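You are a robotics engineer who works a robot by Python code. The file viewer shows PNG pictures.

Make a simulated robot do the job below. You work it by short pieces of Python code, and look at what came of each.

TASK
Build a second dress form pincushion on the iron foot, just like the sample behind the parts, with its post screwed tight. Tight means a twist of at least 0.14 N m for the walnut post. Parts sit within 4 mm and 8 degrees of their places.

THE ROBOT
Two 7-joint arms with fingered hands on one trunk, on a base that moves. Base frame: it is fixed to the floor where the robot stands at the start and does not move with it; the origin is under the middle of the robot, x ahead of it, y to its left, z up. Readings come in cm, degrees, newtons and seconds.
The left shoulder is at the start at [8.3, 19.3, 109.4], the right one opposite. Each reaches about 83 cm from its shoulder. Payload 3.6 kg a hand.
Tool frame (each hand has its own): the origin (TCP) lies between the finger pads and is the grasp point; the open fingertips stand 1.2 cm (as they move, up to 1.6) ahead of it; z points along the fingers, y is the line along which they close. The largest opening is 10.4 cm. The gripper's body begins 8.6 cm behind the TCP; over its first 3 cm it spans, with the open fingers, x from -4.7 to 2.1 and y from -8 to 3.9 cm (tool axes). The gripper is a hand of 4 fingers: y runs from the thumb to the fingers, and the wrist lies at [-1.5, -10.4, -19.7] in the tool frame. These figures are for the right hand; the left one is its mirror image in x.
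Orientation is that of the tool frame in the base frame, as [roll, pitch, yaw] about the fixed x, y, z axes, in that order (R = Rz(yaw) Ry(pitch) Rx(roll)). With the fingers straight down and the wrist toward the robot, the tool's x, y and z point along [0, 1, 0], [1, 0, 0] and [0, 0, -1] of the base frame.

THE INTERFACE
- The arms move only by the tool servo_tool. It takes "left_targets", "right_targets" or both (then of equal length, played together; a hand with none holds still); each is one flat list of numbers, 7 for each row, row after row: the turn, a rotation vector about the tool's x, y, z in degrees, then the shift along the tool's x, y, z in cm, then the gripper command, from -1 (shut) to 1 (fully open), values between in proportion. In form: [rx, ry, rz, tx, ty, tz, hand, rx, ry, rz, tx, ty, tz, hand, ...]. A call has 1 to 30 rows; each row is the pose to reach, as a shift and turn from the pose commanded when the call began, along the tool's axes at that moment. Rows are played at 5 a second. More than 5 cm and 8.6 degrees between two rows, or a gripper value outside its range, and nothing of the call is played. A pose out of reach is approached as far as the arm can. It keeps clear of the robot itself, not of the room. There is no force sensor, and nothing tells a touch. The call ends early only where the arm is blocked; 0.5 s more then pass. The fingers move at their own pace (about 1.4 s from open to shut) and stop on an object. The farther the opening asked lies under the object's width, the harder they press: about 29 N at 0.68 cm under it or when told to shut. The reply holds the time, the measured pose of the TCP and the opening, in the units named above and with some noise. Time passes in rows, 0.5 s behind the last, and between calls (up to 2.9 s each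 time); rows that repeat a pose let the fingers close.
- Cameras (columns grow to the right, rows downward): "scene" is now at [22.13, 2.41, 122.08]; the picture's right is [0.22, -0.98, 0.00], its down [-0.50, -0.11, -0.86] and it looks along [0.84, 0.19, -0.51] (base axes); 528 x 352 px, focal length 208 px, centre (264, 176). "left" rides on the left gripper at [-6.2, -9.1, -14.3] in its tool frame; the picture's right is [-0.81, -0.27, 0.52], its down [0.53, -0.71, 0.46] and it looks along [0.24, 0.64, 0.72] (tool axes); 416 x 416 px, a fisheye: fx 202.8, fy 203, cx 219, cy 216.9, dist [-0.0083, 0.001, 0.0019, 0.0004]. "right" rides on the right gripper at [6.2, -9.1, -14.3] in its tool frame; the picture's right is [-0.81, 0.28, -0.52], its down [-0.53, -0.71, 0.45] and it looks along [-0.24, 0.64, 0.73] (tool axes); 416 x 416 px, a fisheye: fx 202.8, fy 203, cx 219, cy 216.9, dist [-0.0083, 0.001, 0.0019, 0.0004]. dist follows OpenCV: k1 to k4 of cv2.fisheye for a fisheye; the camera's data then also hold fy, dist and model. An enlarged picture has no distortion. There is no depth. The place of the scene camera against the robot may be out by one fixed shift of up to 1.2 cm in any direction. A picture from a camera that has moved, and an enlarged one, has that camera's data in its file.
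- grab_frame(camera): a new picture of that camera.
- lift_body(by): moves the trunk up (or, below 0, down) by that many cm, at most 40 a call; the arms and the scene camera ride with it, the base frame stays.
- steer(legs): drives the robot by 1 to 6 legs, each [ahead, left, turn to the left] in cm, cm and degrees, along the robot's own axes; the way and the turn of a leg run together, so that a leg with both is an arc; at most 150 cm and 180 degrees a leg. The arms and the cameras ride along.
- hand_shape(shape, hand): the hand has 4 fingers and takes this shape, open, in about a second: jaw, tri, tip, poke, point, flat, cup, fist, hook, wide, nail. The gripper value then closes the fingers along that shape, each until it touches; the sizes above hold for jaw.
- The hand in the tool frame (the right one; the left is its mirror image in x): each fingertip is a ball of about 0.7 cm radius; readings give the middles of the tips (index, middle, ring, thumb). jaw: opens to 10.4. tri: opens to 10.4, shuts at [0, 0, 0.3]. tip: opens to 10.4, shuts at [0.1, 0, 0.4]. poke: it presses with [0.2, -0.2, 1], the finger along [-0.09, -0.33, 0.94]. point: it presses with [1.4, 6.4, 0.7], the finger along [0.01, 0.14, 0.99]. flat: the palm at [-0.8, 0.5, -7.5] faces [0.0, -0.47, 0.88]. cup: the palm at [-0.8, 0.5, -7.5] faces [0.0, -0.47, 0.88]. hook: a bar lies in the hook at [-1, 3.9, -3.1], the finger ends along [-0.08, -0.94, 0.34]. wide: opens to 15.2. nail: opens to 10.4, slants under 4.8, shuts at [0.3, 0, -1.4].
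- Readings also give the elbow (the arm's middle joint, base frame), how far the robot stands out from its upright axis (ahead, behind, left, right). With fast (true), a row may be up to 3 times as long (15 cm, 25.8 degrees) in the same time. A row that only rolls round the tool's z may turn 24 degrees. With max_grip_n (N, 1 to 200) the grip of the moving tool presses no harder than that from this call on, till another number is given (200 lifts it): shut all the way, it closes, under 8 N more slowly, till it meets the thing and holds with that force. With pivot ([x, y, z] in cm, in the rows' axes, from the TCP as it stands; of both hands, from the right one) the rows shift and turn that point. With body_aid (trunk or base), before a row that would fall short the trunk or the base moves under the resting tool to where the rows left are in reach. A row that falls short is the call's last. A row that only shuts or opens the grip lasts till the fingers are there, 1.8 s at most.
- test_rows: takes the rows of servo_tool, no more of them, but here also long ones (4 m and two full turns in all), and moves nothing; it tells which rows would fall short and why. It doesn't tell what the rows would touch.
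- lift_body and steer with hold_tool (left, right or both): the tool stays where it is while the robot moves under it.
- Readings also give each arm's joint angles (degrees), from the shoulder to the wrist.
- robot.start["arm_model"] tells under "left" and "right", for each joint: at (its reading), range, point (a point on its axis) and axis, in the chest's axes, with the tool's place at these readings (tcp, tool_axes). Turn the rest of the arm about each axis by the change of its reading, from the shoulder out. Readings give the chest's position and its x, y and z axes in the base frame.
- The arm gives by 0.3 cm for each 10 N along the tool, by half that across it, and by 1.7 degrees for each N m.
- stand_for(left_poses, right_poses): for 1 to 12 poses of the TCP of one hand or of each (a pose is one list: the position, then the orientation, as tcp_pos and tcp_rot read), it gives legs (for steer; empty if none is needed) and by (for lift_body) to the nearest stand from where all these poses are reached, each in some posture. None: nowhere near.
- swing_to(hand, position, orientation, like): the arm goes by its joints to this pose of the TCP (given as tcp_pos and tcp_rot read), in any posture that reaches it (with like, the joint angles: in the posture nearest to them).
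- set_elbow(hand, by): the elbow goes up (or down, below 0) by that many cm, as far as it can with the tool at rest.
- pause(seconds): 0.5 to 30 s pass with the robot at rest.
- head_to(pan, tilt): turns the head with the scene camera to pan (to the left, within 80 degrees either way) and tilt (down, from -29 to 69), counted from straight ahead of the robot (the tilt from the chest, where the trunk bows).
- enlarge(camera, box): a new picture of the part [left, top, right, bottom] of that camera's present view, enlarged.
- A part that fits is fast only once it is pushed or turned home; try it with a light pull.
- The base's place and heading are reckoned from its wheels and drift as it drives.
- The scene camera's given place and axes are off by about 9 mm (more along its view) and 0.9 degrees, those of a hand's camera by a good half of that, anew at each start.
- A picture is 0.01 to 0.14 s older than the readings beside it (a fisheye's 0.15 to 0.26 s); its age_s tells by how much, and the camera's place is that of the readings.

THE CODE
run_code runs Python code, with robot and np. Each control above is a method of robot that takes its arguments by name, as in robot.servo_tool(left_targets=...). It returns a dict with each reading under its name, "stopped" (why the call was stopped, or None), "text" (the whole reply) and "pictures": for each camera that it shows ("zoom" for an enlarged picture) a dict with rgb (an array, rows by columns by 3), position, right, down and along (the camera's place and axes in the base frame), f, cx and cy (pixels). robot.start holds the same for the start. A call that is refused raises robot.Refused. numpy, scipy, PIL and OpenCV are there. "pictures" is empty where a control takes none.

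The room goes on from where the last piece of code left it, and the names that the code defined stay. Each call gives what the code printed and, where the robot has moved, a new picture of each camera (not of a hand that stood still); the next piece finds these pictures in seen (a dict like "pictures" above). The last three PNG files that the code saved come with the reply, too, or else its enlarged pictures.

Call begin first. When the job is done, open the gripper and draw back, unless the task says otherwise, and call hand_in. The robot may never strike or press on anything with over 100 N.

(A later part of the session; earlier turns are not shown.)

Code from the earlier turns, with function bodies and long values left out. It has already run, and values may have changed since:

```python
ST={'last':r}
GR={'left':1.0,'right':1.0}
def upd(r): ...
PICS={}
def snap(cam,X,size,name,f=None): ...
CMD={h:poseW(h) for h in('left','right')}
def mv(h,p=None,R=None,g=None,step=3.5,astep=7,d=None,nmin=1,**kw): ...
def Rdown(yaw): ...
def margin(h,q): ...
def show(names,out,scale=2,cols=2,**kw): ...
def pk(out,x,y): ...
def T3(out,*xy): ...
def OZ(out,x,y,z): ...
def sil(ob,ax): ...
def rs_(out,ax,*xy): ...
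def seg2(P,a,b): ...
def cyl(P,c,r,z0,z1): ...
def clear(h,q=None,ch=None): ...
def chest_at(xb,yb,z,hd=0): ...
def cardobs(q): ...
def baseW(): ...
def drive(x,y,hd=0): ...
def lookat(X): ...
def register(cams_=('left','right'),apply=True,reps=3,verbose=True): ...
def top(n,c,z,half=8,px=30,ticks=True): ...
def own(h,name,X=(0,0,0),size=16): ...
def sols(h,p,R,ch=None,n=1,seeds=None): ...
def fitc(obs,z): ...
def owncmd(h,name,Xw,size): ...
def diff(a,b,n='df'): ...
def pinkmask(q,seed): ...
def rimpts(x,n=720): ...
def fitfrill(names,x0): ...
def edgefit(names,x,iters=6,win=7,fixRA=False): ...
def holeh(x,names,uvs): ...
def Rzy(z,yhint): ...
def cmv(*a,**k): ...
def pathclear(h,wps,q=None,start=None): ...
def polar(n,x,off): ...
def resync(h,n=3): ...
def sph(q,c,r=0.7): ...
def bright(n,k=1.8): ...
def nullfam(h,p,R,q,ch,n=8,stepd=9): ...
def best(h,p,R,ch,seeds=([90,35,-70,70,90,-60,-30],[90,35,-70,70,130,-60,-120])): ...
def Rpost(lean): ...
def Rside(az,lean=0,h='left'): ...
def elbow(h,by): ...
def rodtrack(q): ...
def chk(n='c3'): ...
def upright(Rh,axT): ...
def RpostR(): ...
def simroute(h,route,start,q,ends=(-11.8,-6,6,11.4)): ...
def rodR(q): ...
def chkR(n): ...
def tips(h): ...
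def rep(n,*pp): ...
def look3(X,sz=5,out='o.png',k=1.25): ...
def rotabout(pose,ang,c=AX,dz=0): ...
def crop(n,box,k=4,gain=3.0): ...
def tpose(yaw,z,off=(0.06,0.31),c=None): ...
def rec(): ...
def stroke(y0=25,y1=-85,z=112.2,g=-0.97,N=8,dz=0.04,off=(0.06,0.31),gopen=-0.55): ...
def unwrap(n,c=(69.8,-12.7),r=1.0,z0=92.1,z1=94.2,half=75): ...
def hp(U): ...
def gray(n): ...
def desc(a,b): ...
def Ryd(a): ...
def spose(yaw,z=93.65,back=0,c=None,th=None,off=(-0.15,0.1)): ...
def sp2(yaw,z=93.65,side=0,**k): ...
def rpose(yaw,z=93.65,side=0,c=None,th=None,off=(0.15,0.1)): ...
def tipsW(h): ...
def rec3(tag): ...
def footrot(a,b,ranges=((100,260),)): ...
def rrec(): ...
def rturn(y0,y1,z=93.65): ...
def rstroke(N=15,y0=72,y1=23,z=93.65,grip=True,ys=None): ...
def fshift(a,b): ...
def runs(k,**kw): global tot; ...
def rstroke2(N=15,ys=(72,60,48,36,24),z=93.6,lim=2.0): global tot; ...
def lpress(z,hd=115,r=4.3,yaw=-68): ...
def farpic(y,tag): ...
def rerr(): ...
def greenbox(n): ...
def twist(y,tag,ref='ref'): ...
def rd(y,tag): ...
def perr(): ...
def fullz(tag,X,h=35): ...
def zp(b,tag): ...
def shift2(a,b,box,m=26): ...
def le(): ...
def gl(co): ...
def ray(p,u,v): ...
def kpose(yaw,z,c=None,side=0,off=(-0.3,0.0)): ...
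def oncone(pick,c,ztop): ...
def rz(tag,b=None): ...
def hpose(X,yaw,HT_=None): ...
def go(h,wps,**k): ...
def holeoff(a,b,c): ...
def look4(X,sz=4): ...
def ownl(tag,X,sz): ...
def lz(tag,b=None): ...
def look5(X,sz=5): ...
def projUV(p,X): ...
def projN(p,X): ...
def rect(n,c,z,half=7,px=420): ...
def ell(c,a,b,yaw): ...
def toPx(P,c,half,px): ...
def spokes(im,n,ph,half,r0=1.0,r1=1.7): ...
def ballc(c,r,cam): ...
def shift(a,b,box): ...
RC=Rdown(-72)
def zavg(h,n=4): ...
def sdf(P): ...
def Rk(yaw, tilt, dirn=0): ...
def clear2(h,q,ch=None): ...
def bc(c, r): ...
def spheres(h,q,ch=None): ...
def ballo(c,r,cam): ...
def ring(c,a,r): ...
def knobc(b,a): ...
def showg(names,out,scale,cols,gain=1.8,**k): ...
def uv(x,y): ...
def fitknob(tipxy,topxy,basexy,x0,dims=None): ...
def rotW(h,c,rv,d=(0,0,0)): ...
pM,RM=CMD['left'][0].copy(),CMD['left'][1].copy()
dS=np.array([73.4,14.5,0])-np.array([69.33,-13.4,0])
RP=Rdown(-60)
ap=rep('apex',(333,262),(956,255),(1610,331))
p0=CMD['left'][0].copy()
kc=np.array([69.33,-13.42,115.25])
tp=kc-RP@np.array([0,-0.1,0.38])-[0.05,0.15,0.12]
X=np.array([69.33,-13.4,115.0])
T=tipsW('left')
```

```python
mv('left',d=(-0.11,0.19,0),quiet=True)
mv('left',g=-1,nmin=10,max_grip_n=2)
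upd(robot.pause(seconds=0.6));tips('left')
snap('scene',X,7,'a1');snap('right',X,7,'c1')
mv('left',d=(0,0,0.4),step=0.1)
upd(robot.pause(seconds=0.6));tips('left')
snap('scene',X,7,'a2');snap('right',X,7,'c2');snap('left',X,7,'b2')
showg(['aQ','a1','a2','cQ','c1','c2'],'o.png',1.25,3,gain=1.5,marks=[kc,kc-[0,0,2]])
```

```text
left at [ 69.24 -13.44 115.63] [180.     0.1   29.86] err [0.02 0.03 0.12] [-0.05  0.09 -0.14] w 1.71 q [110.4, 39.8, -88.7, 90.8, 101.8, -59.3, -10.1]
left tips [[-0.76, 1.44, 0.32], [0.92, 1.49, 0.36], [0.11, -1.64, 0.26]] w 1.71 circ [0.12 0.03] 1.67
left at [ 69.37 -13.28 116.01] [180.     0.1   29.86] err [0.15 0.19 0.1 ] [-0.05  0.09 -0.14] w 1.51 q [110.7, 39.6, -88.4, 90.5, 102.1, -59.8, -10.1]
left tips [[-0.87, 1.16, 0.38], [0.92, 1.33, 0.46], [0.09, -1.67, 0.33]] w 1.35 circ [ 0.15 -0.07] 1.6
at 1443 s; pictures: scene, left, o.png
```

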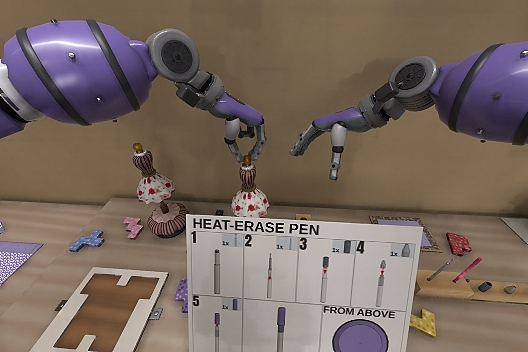

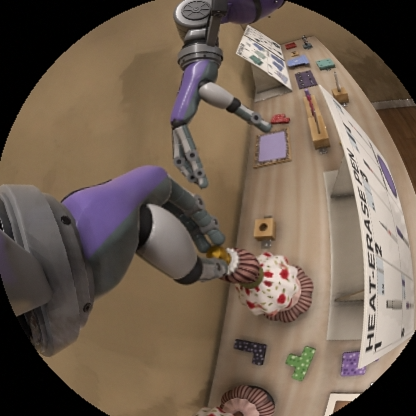

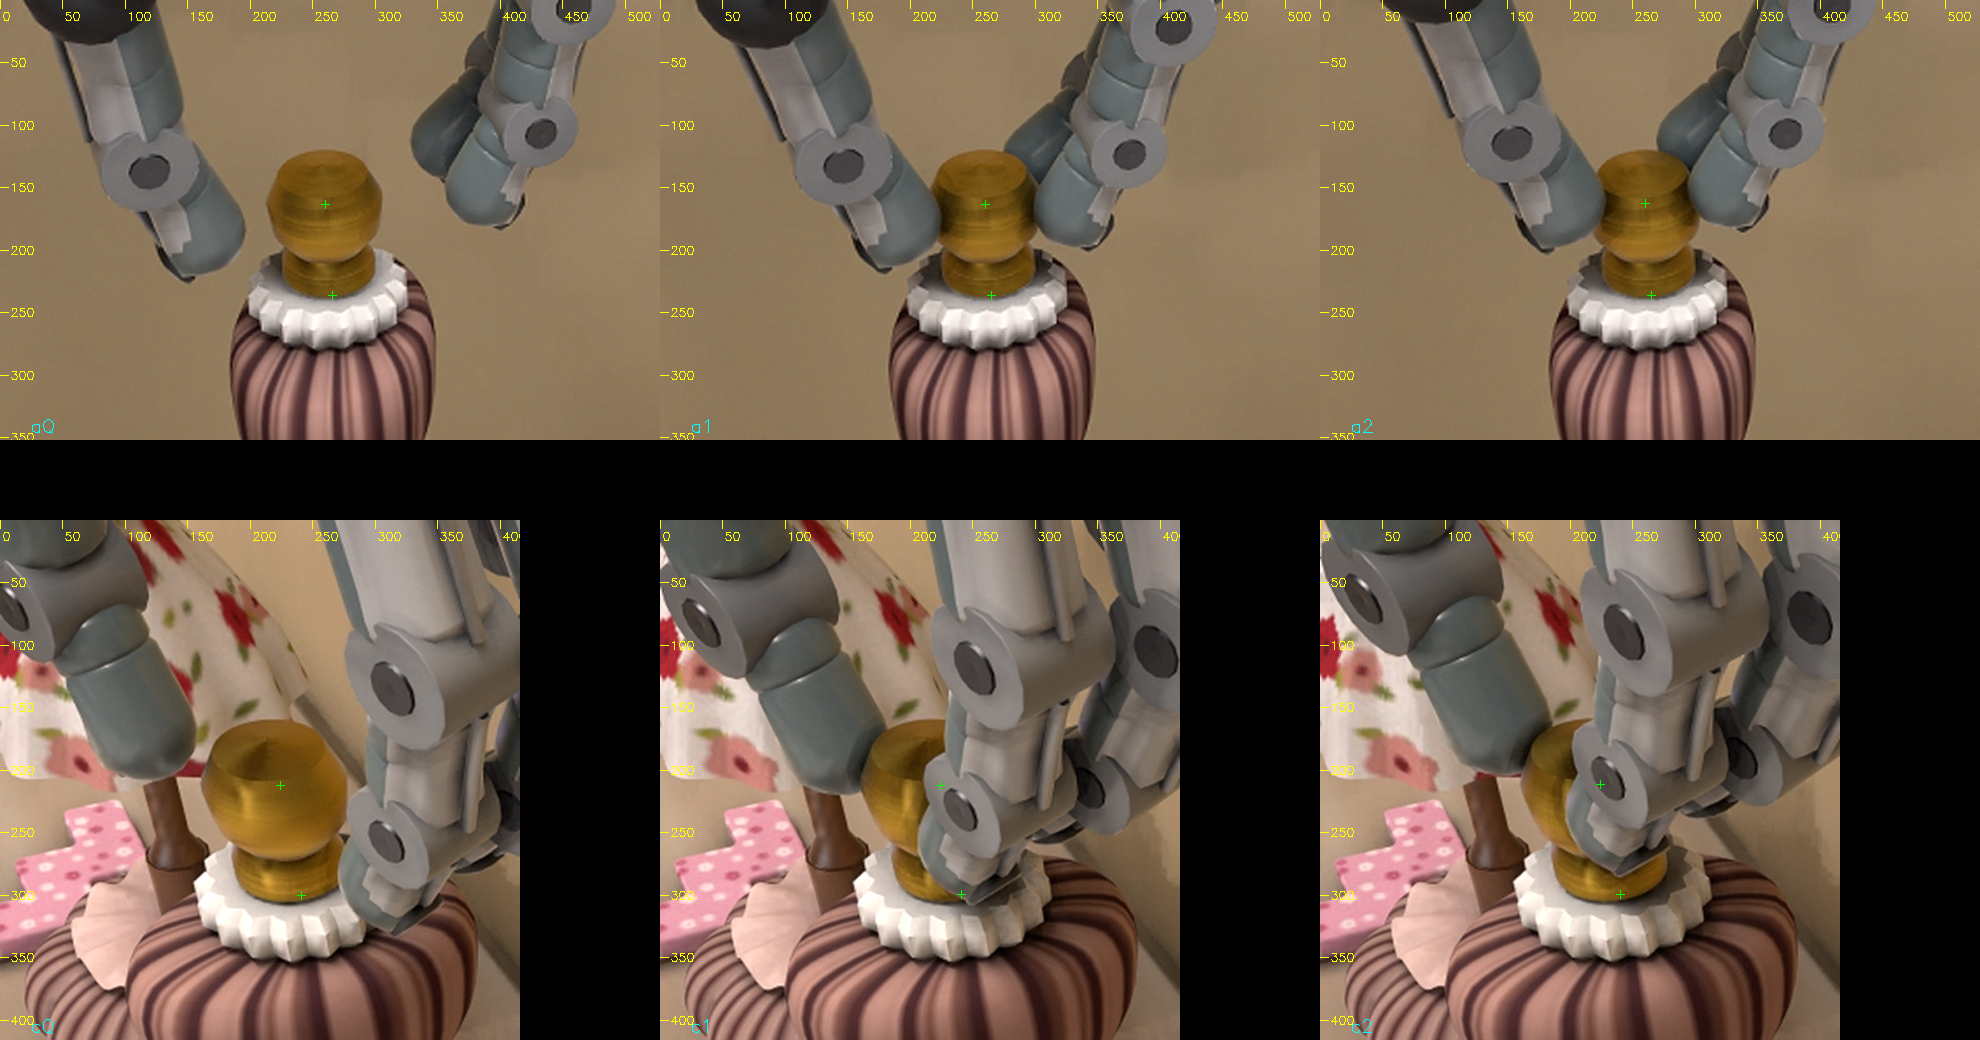

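```python
mv('left',g=0.0,nmin=5)
upd(robot.pause(seconds=0.5))
mv('left',d=(0,0,7),step=1.5)
go('left',[(pM+[-2,0,2],RM)],step=3)
upd(robot.pause(seconds=0.6))
snap('left',np.array([69.33,-13.4,113.8]),7,'m1');snap('left',np.array([69.33,-13.4,105]),22,'m2')
go('left',[(pM+[-2,0,4],RM),(pM+dS+[-2,0,4],RM),(pM+dS+[-2,0,2],RM)],step=3)
upd(robot.pause(seconds=0.6))
snap('left',np.array([73.4,14.5,113.8]),7,'s1');snap('left',np.array([73.4,14.5,105]),22,'s2')
showg(['m1','s1','m2','s2'],'o.png',1.6,2,gain=1.4)
```

```text
left at [ 69.37 -13.26 116.  ] [180.     0.1   29.86] err [0.15 0.2  0.09] [-0.05  0.09 -0.14] w 5.2 q [110.7, 39.7, -88.4, 90.5, 102.1, -59.8, -10.1]
left at [ 69.17 -13.34 122.99] [180.     0.1   29.86] err [-0.05  0.12  0.08] [-0.05  0.09 -0.14] w 5.2 q [117.4, 37.6, -85.6, 85.9, 107.1, -67.2, -10.6]
left at [ 66.47 -13.52 121.34] [174.5  -28.    37.96] err [-0.11  0.16  0.13] [0.06 0.04 0.3 ] w 5.2 q [124.3, 43.6, -94.9, 118.7, 66.3, -61.4, 22.2] clear (9.4, 'hand', 'build')
left at [ 66.82 -13.6  123.29] [174.6  -27.8   37.76] err [0.24 0.07 0.08] [0.01 0.25 0.15] w 5.2 q [125.6, 43.0, -94.3, 116.8, 69.7, -61.9, 20.0] clear (11.1, 'hand', 'build')
left at [ 70.68  14.47 123.27] [174.2  -27.8   37.76] err [0.03 0.25 0.06] [-0.27  0.03 -0.04] w 5.2 q [121.8, 73.4, -92.1, 96.5, 98.4, -55.6, -39.3] clear (9.3, 'hand', 'sample')
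left at [ 70.71  14.3  121.19] [174.4  -27.8   37.86] err [ 0.06  0.08 -0.02] [-0.13  0.14  0.15] w 5.2 q [119.6, 74.2, -92.7, 98.0, 97.0, -52.9, -38.9] clear (7.6, 'hand', 'sample')
at 1456 s; pictures: scene, left, o.png
```

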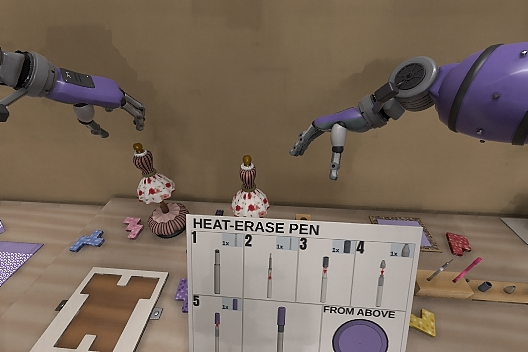

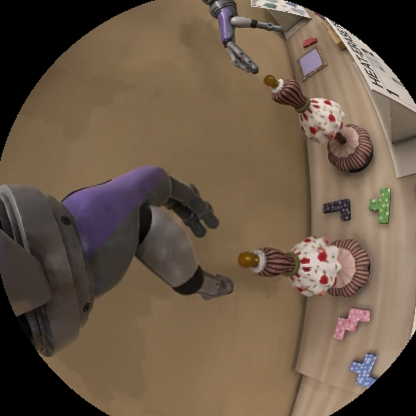

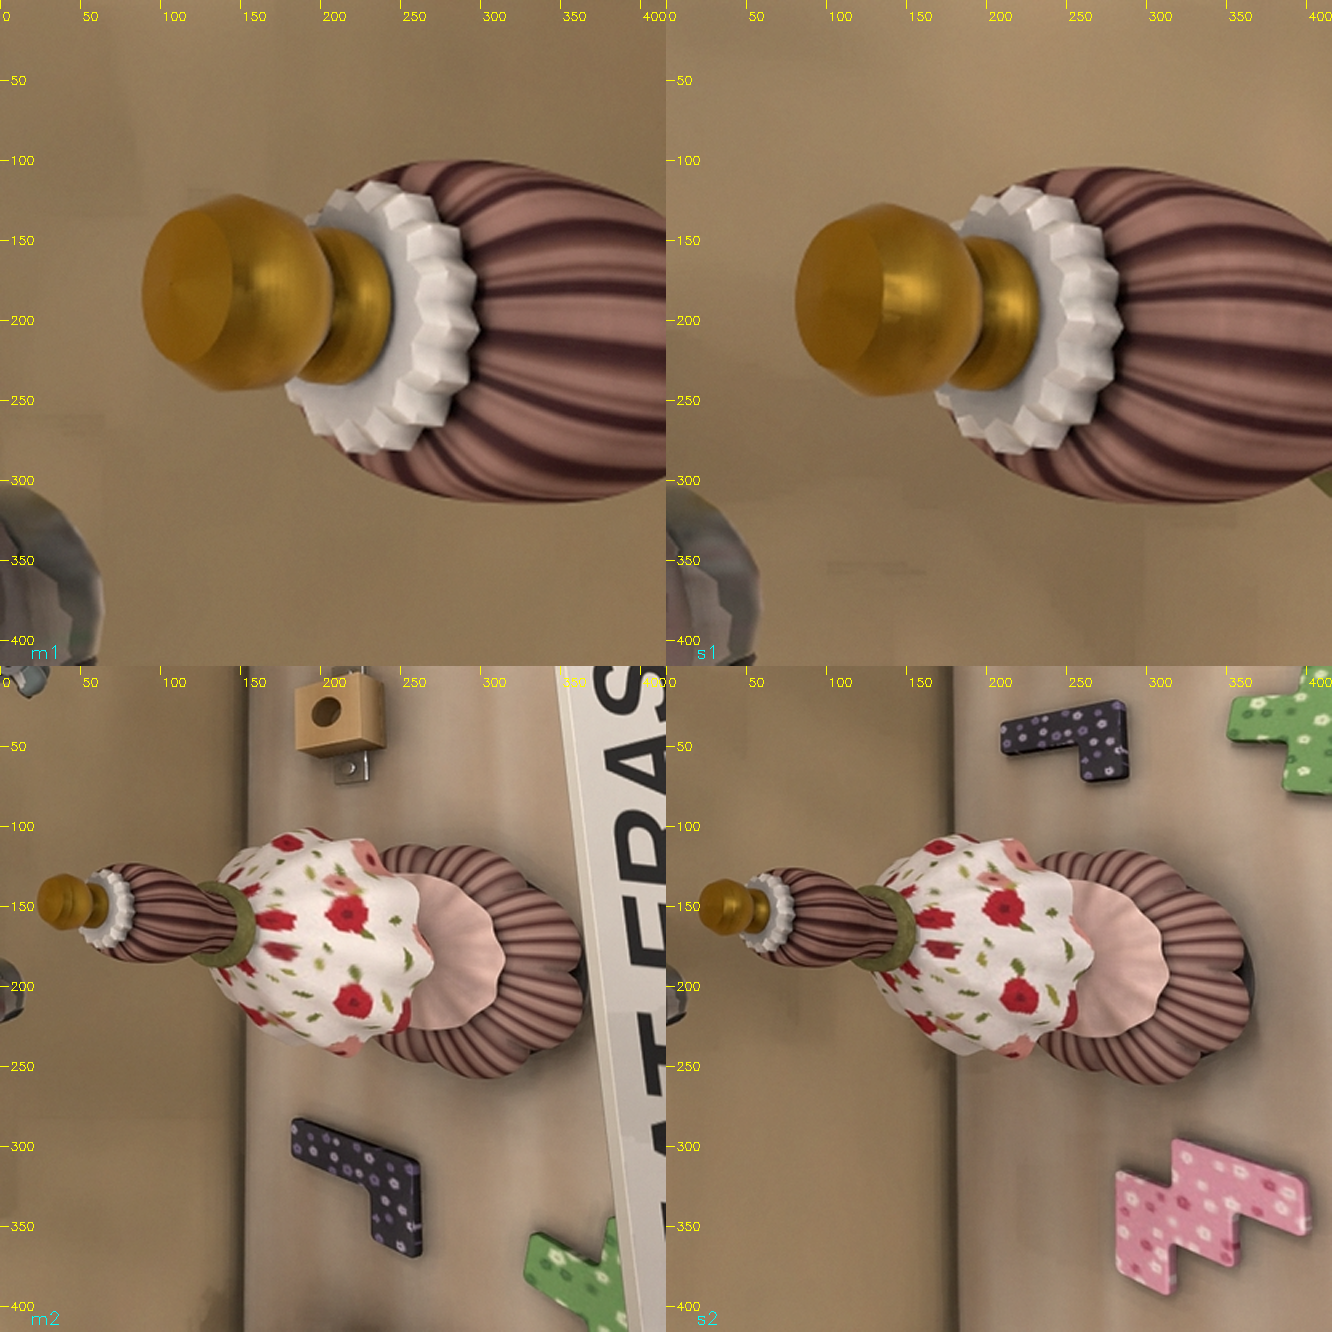

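```python
go('left',[(np.array([66,8,124.]),Rdown(-60)),(np.array([60,6,117.]),RC),(np.array([60,8,104.]),RC)],step=3)
upd(robot.pause(seconds=0.6))
snap('left',np.array([69.33,-13.4,92]),15,'m3')
snap('right',np.array([73.4,14.5,92]),15,'s3')
go('left',[(np.array([60,6,117.]),RC),(np.array([52,12,122.]),RC)],step=3)
lookat([70,0,100])
snap('scene',np.array([73.4,14.5,92]),20,'s4')
showg(['m3','s3','s4'],'o.png',1.25,3,gain=1.4)
```

```text
left at [ 66.02   8.09 124.16] [-179.9    -0.1    29.76] err [0.02 0.09 0.16] [ 0.14 -0.04 -0.24] w 5.2 q [125.7, 62.2, -92.8, 83.1, 120.7, -78.0, -37.0] clear (12.4, 'hand', 'sample')
left at [ 60.04   6.07 117.2 ] [179.8   -0.2   18.06] err [0.04 0.07 0.2 ] [-0.13 -0.25  0.06] w 5.2 q [117.8, 71.6, -92.1, 100.6, 121.7, -72.5, -44.1] clear (10.1, 'hand', 'card')
left at [ 60.14   8.09 104.17] [179.8   -0.1   18.16] err [0.14 0.09 0.17] [-0.16 -0.16  0.16] w 5.2 q [104.1, 73.8, -98.8, 99.7, 119.5, -57.7, -57.0] clear (7.0, 'hand', 'sample')
left at [ 59.97   6.24 117.22] [179.8   -0.1   18.16] err [-0.03  0.24  0.22] [-0.16 -0.16  0.16] w 5.2 q [118.1, 71.7, -92.4, 100.5, 121.8, -72.5, -44.2] clear (10.1, 'hand', 'card')
left at [ 51.97  12.18 122.09] [179.7   -0.2   18.16] err [-0.03  0.18  0.09] [-0.22 -0.28  0.16] w 5.2 q [123.2, 85.9, -85.4, 107.0, 125.9, -86.2, -44.4] clear (16.9, 'hand', 'card')
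at 1468 s; pictures: scene, left, o.png
```

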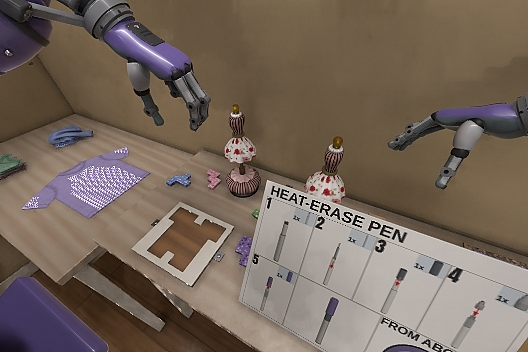

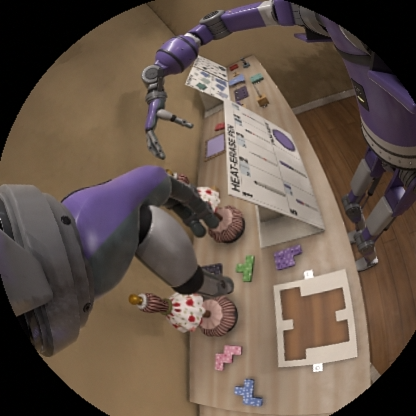

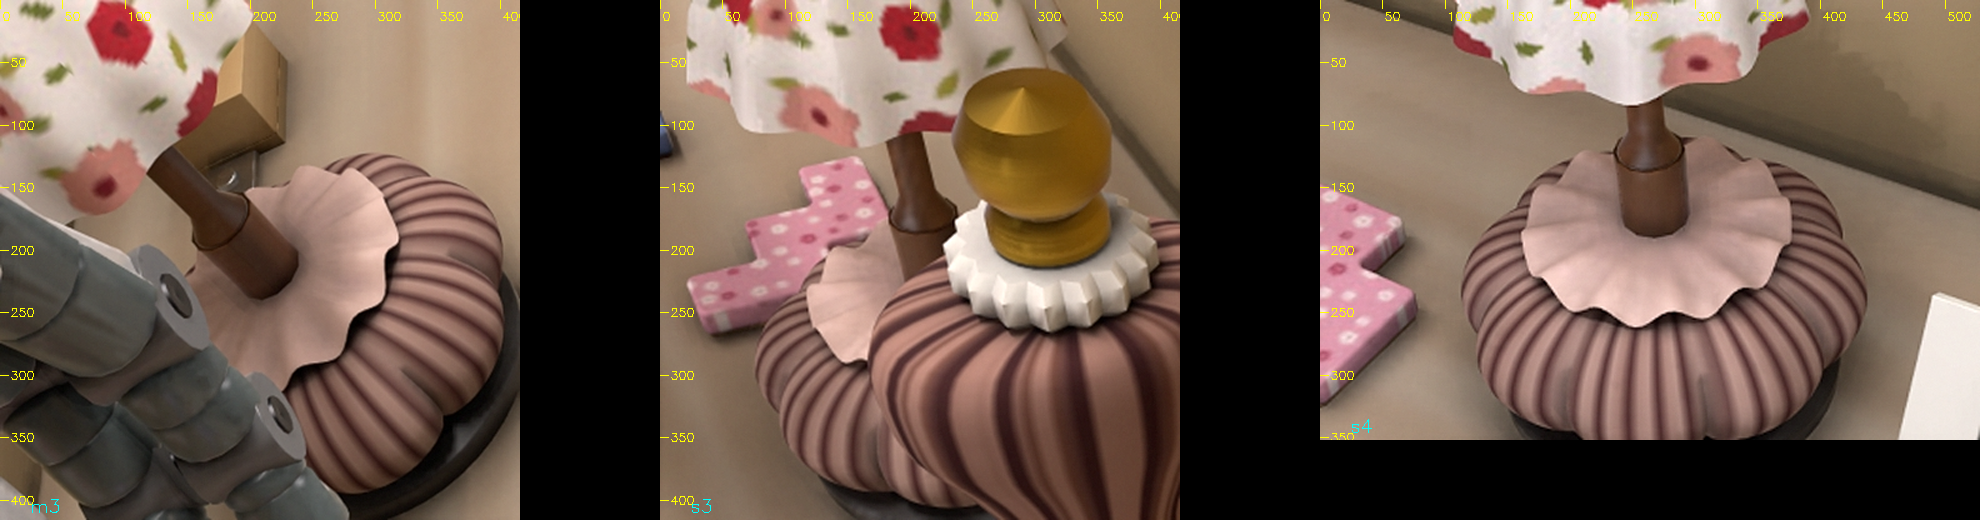

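```python
mv('left',g=1,nmin=4)
Rr=CMD['right'][1]
go('right',[(np.array([66,-32,121.]),Rr),(np.array([58,-38,124.]),Rr)],step=3)
upd(robot.pause(seconds=2))
snap('scene',np.array([70,0,102]),75,'z')
show(['z'],'o.png',1.8,1)
```

```text
left at [ 52.01  12.14 122.09] [179.8   -0.1   18.16] err [0.01 0.14 0.09] [-0.16 -0.16  0.16] w 9.7 q [123.2, 85.8, -85.4, 106.8, 125.9, -86.3, -44.4]
right at [ 66.13 -31.96 121.08] [179.8  -26.8  130.16] err [0.13 0.04 0.08] [-0.04 -0.27  0.07] w 10.36 q [125.6, 51.2, -105.2, 90.3, 131.5, -56.1, -1.6] clear (11.7, 'hand', 'wall')
right at [ 57.95 -38.01 124.12] [179.9  -26.9  130.16] err [-0.05 -0.01  0.12] [-0.02 -0.13  0.11] w 10.36 q [135.1, 68.2, -105.5, 105.2, 130.8, -63.5, 1.8] clear (16.6, 'hand', 'card')
at 1480 s; pictures: scene, right, left, o.png
```

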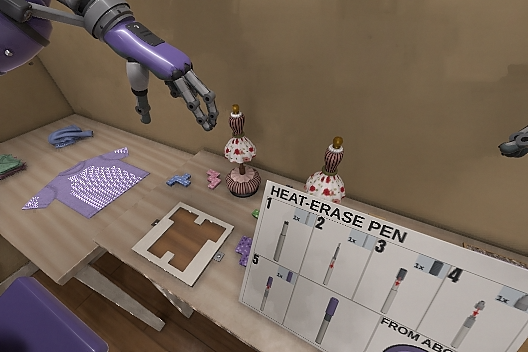

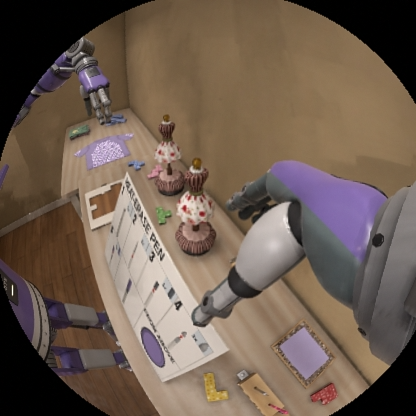

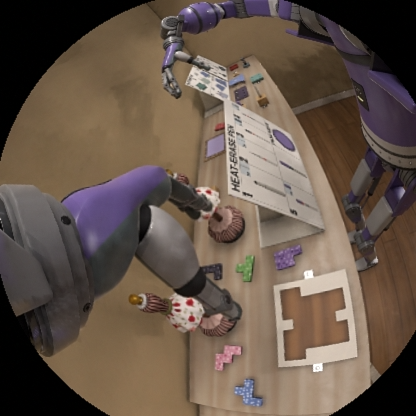

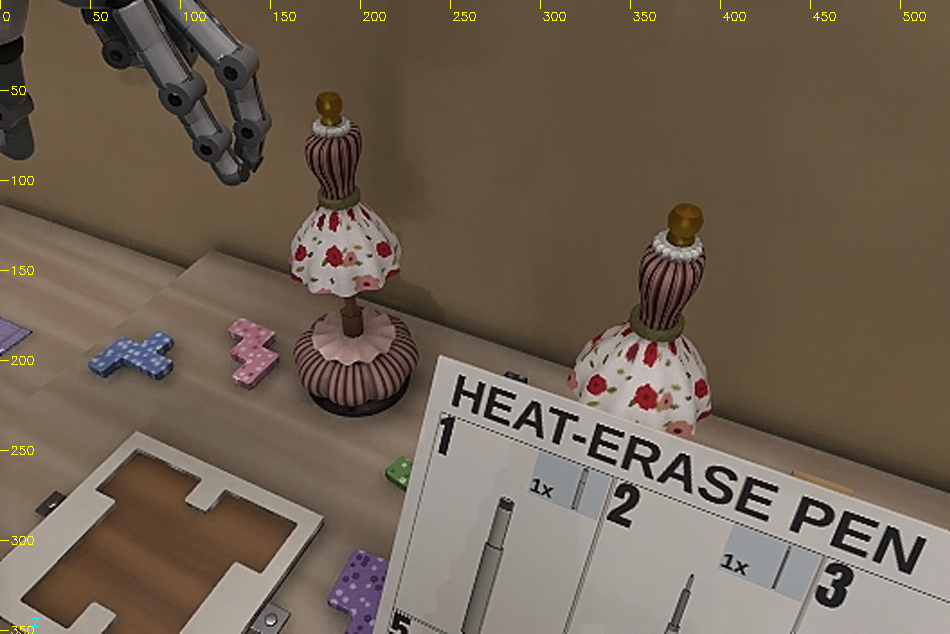

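Request:
hand_in()

```text
Handed in.
```

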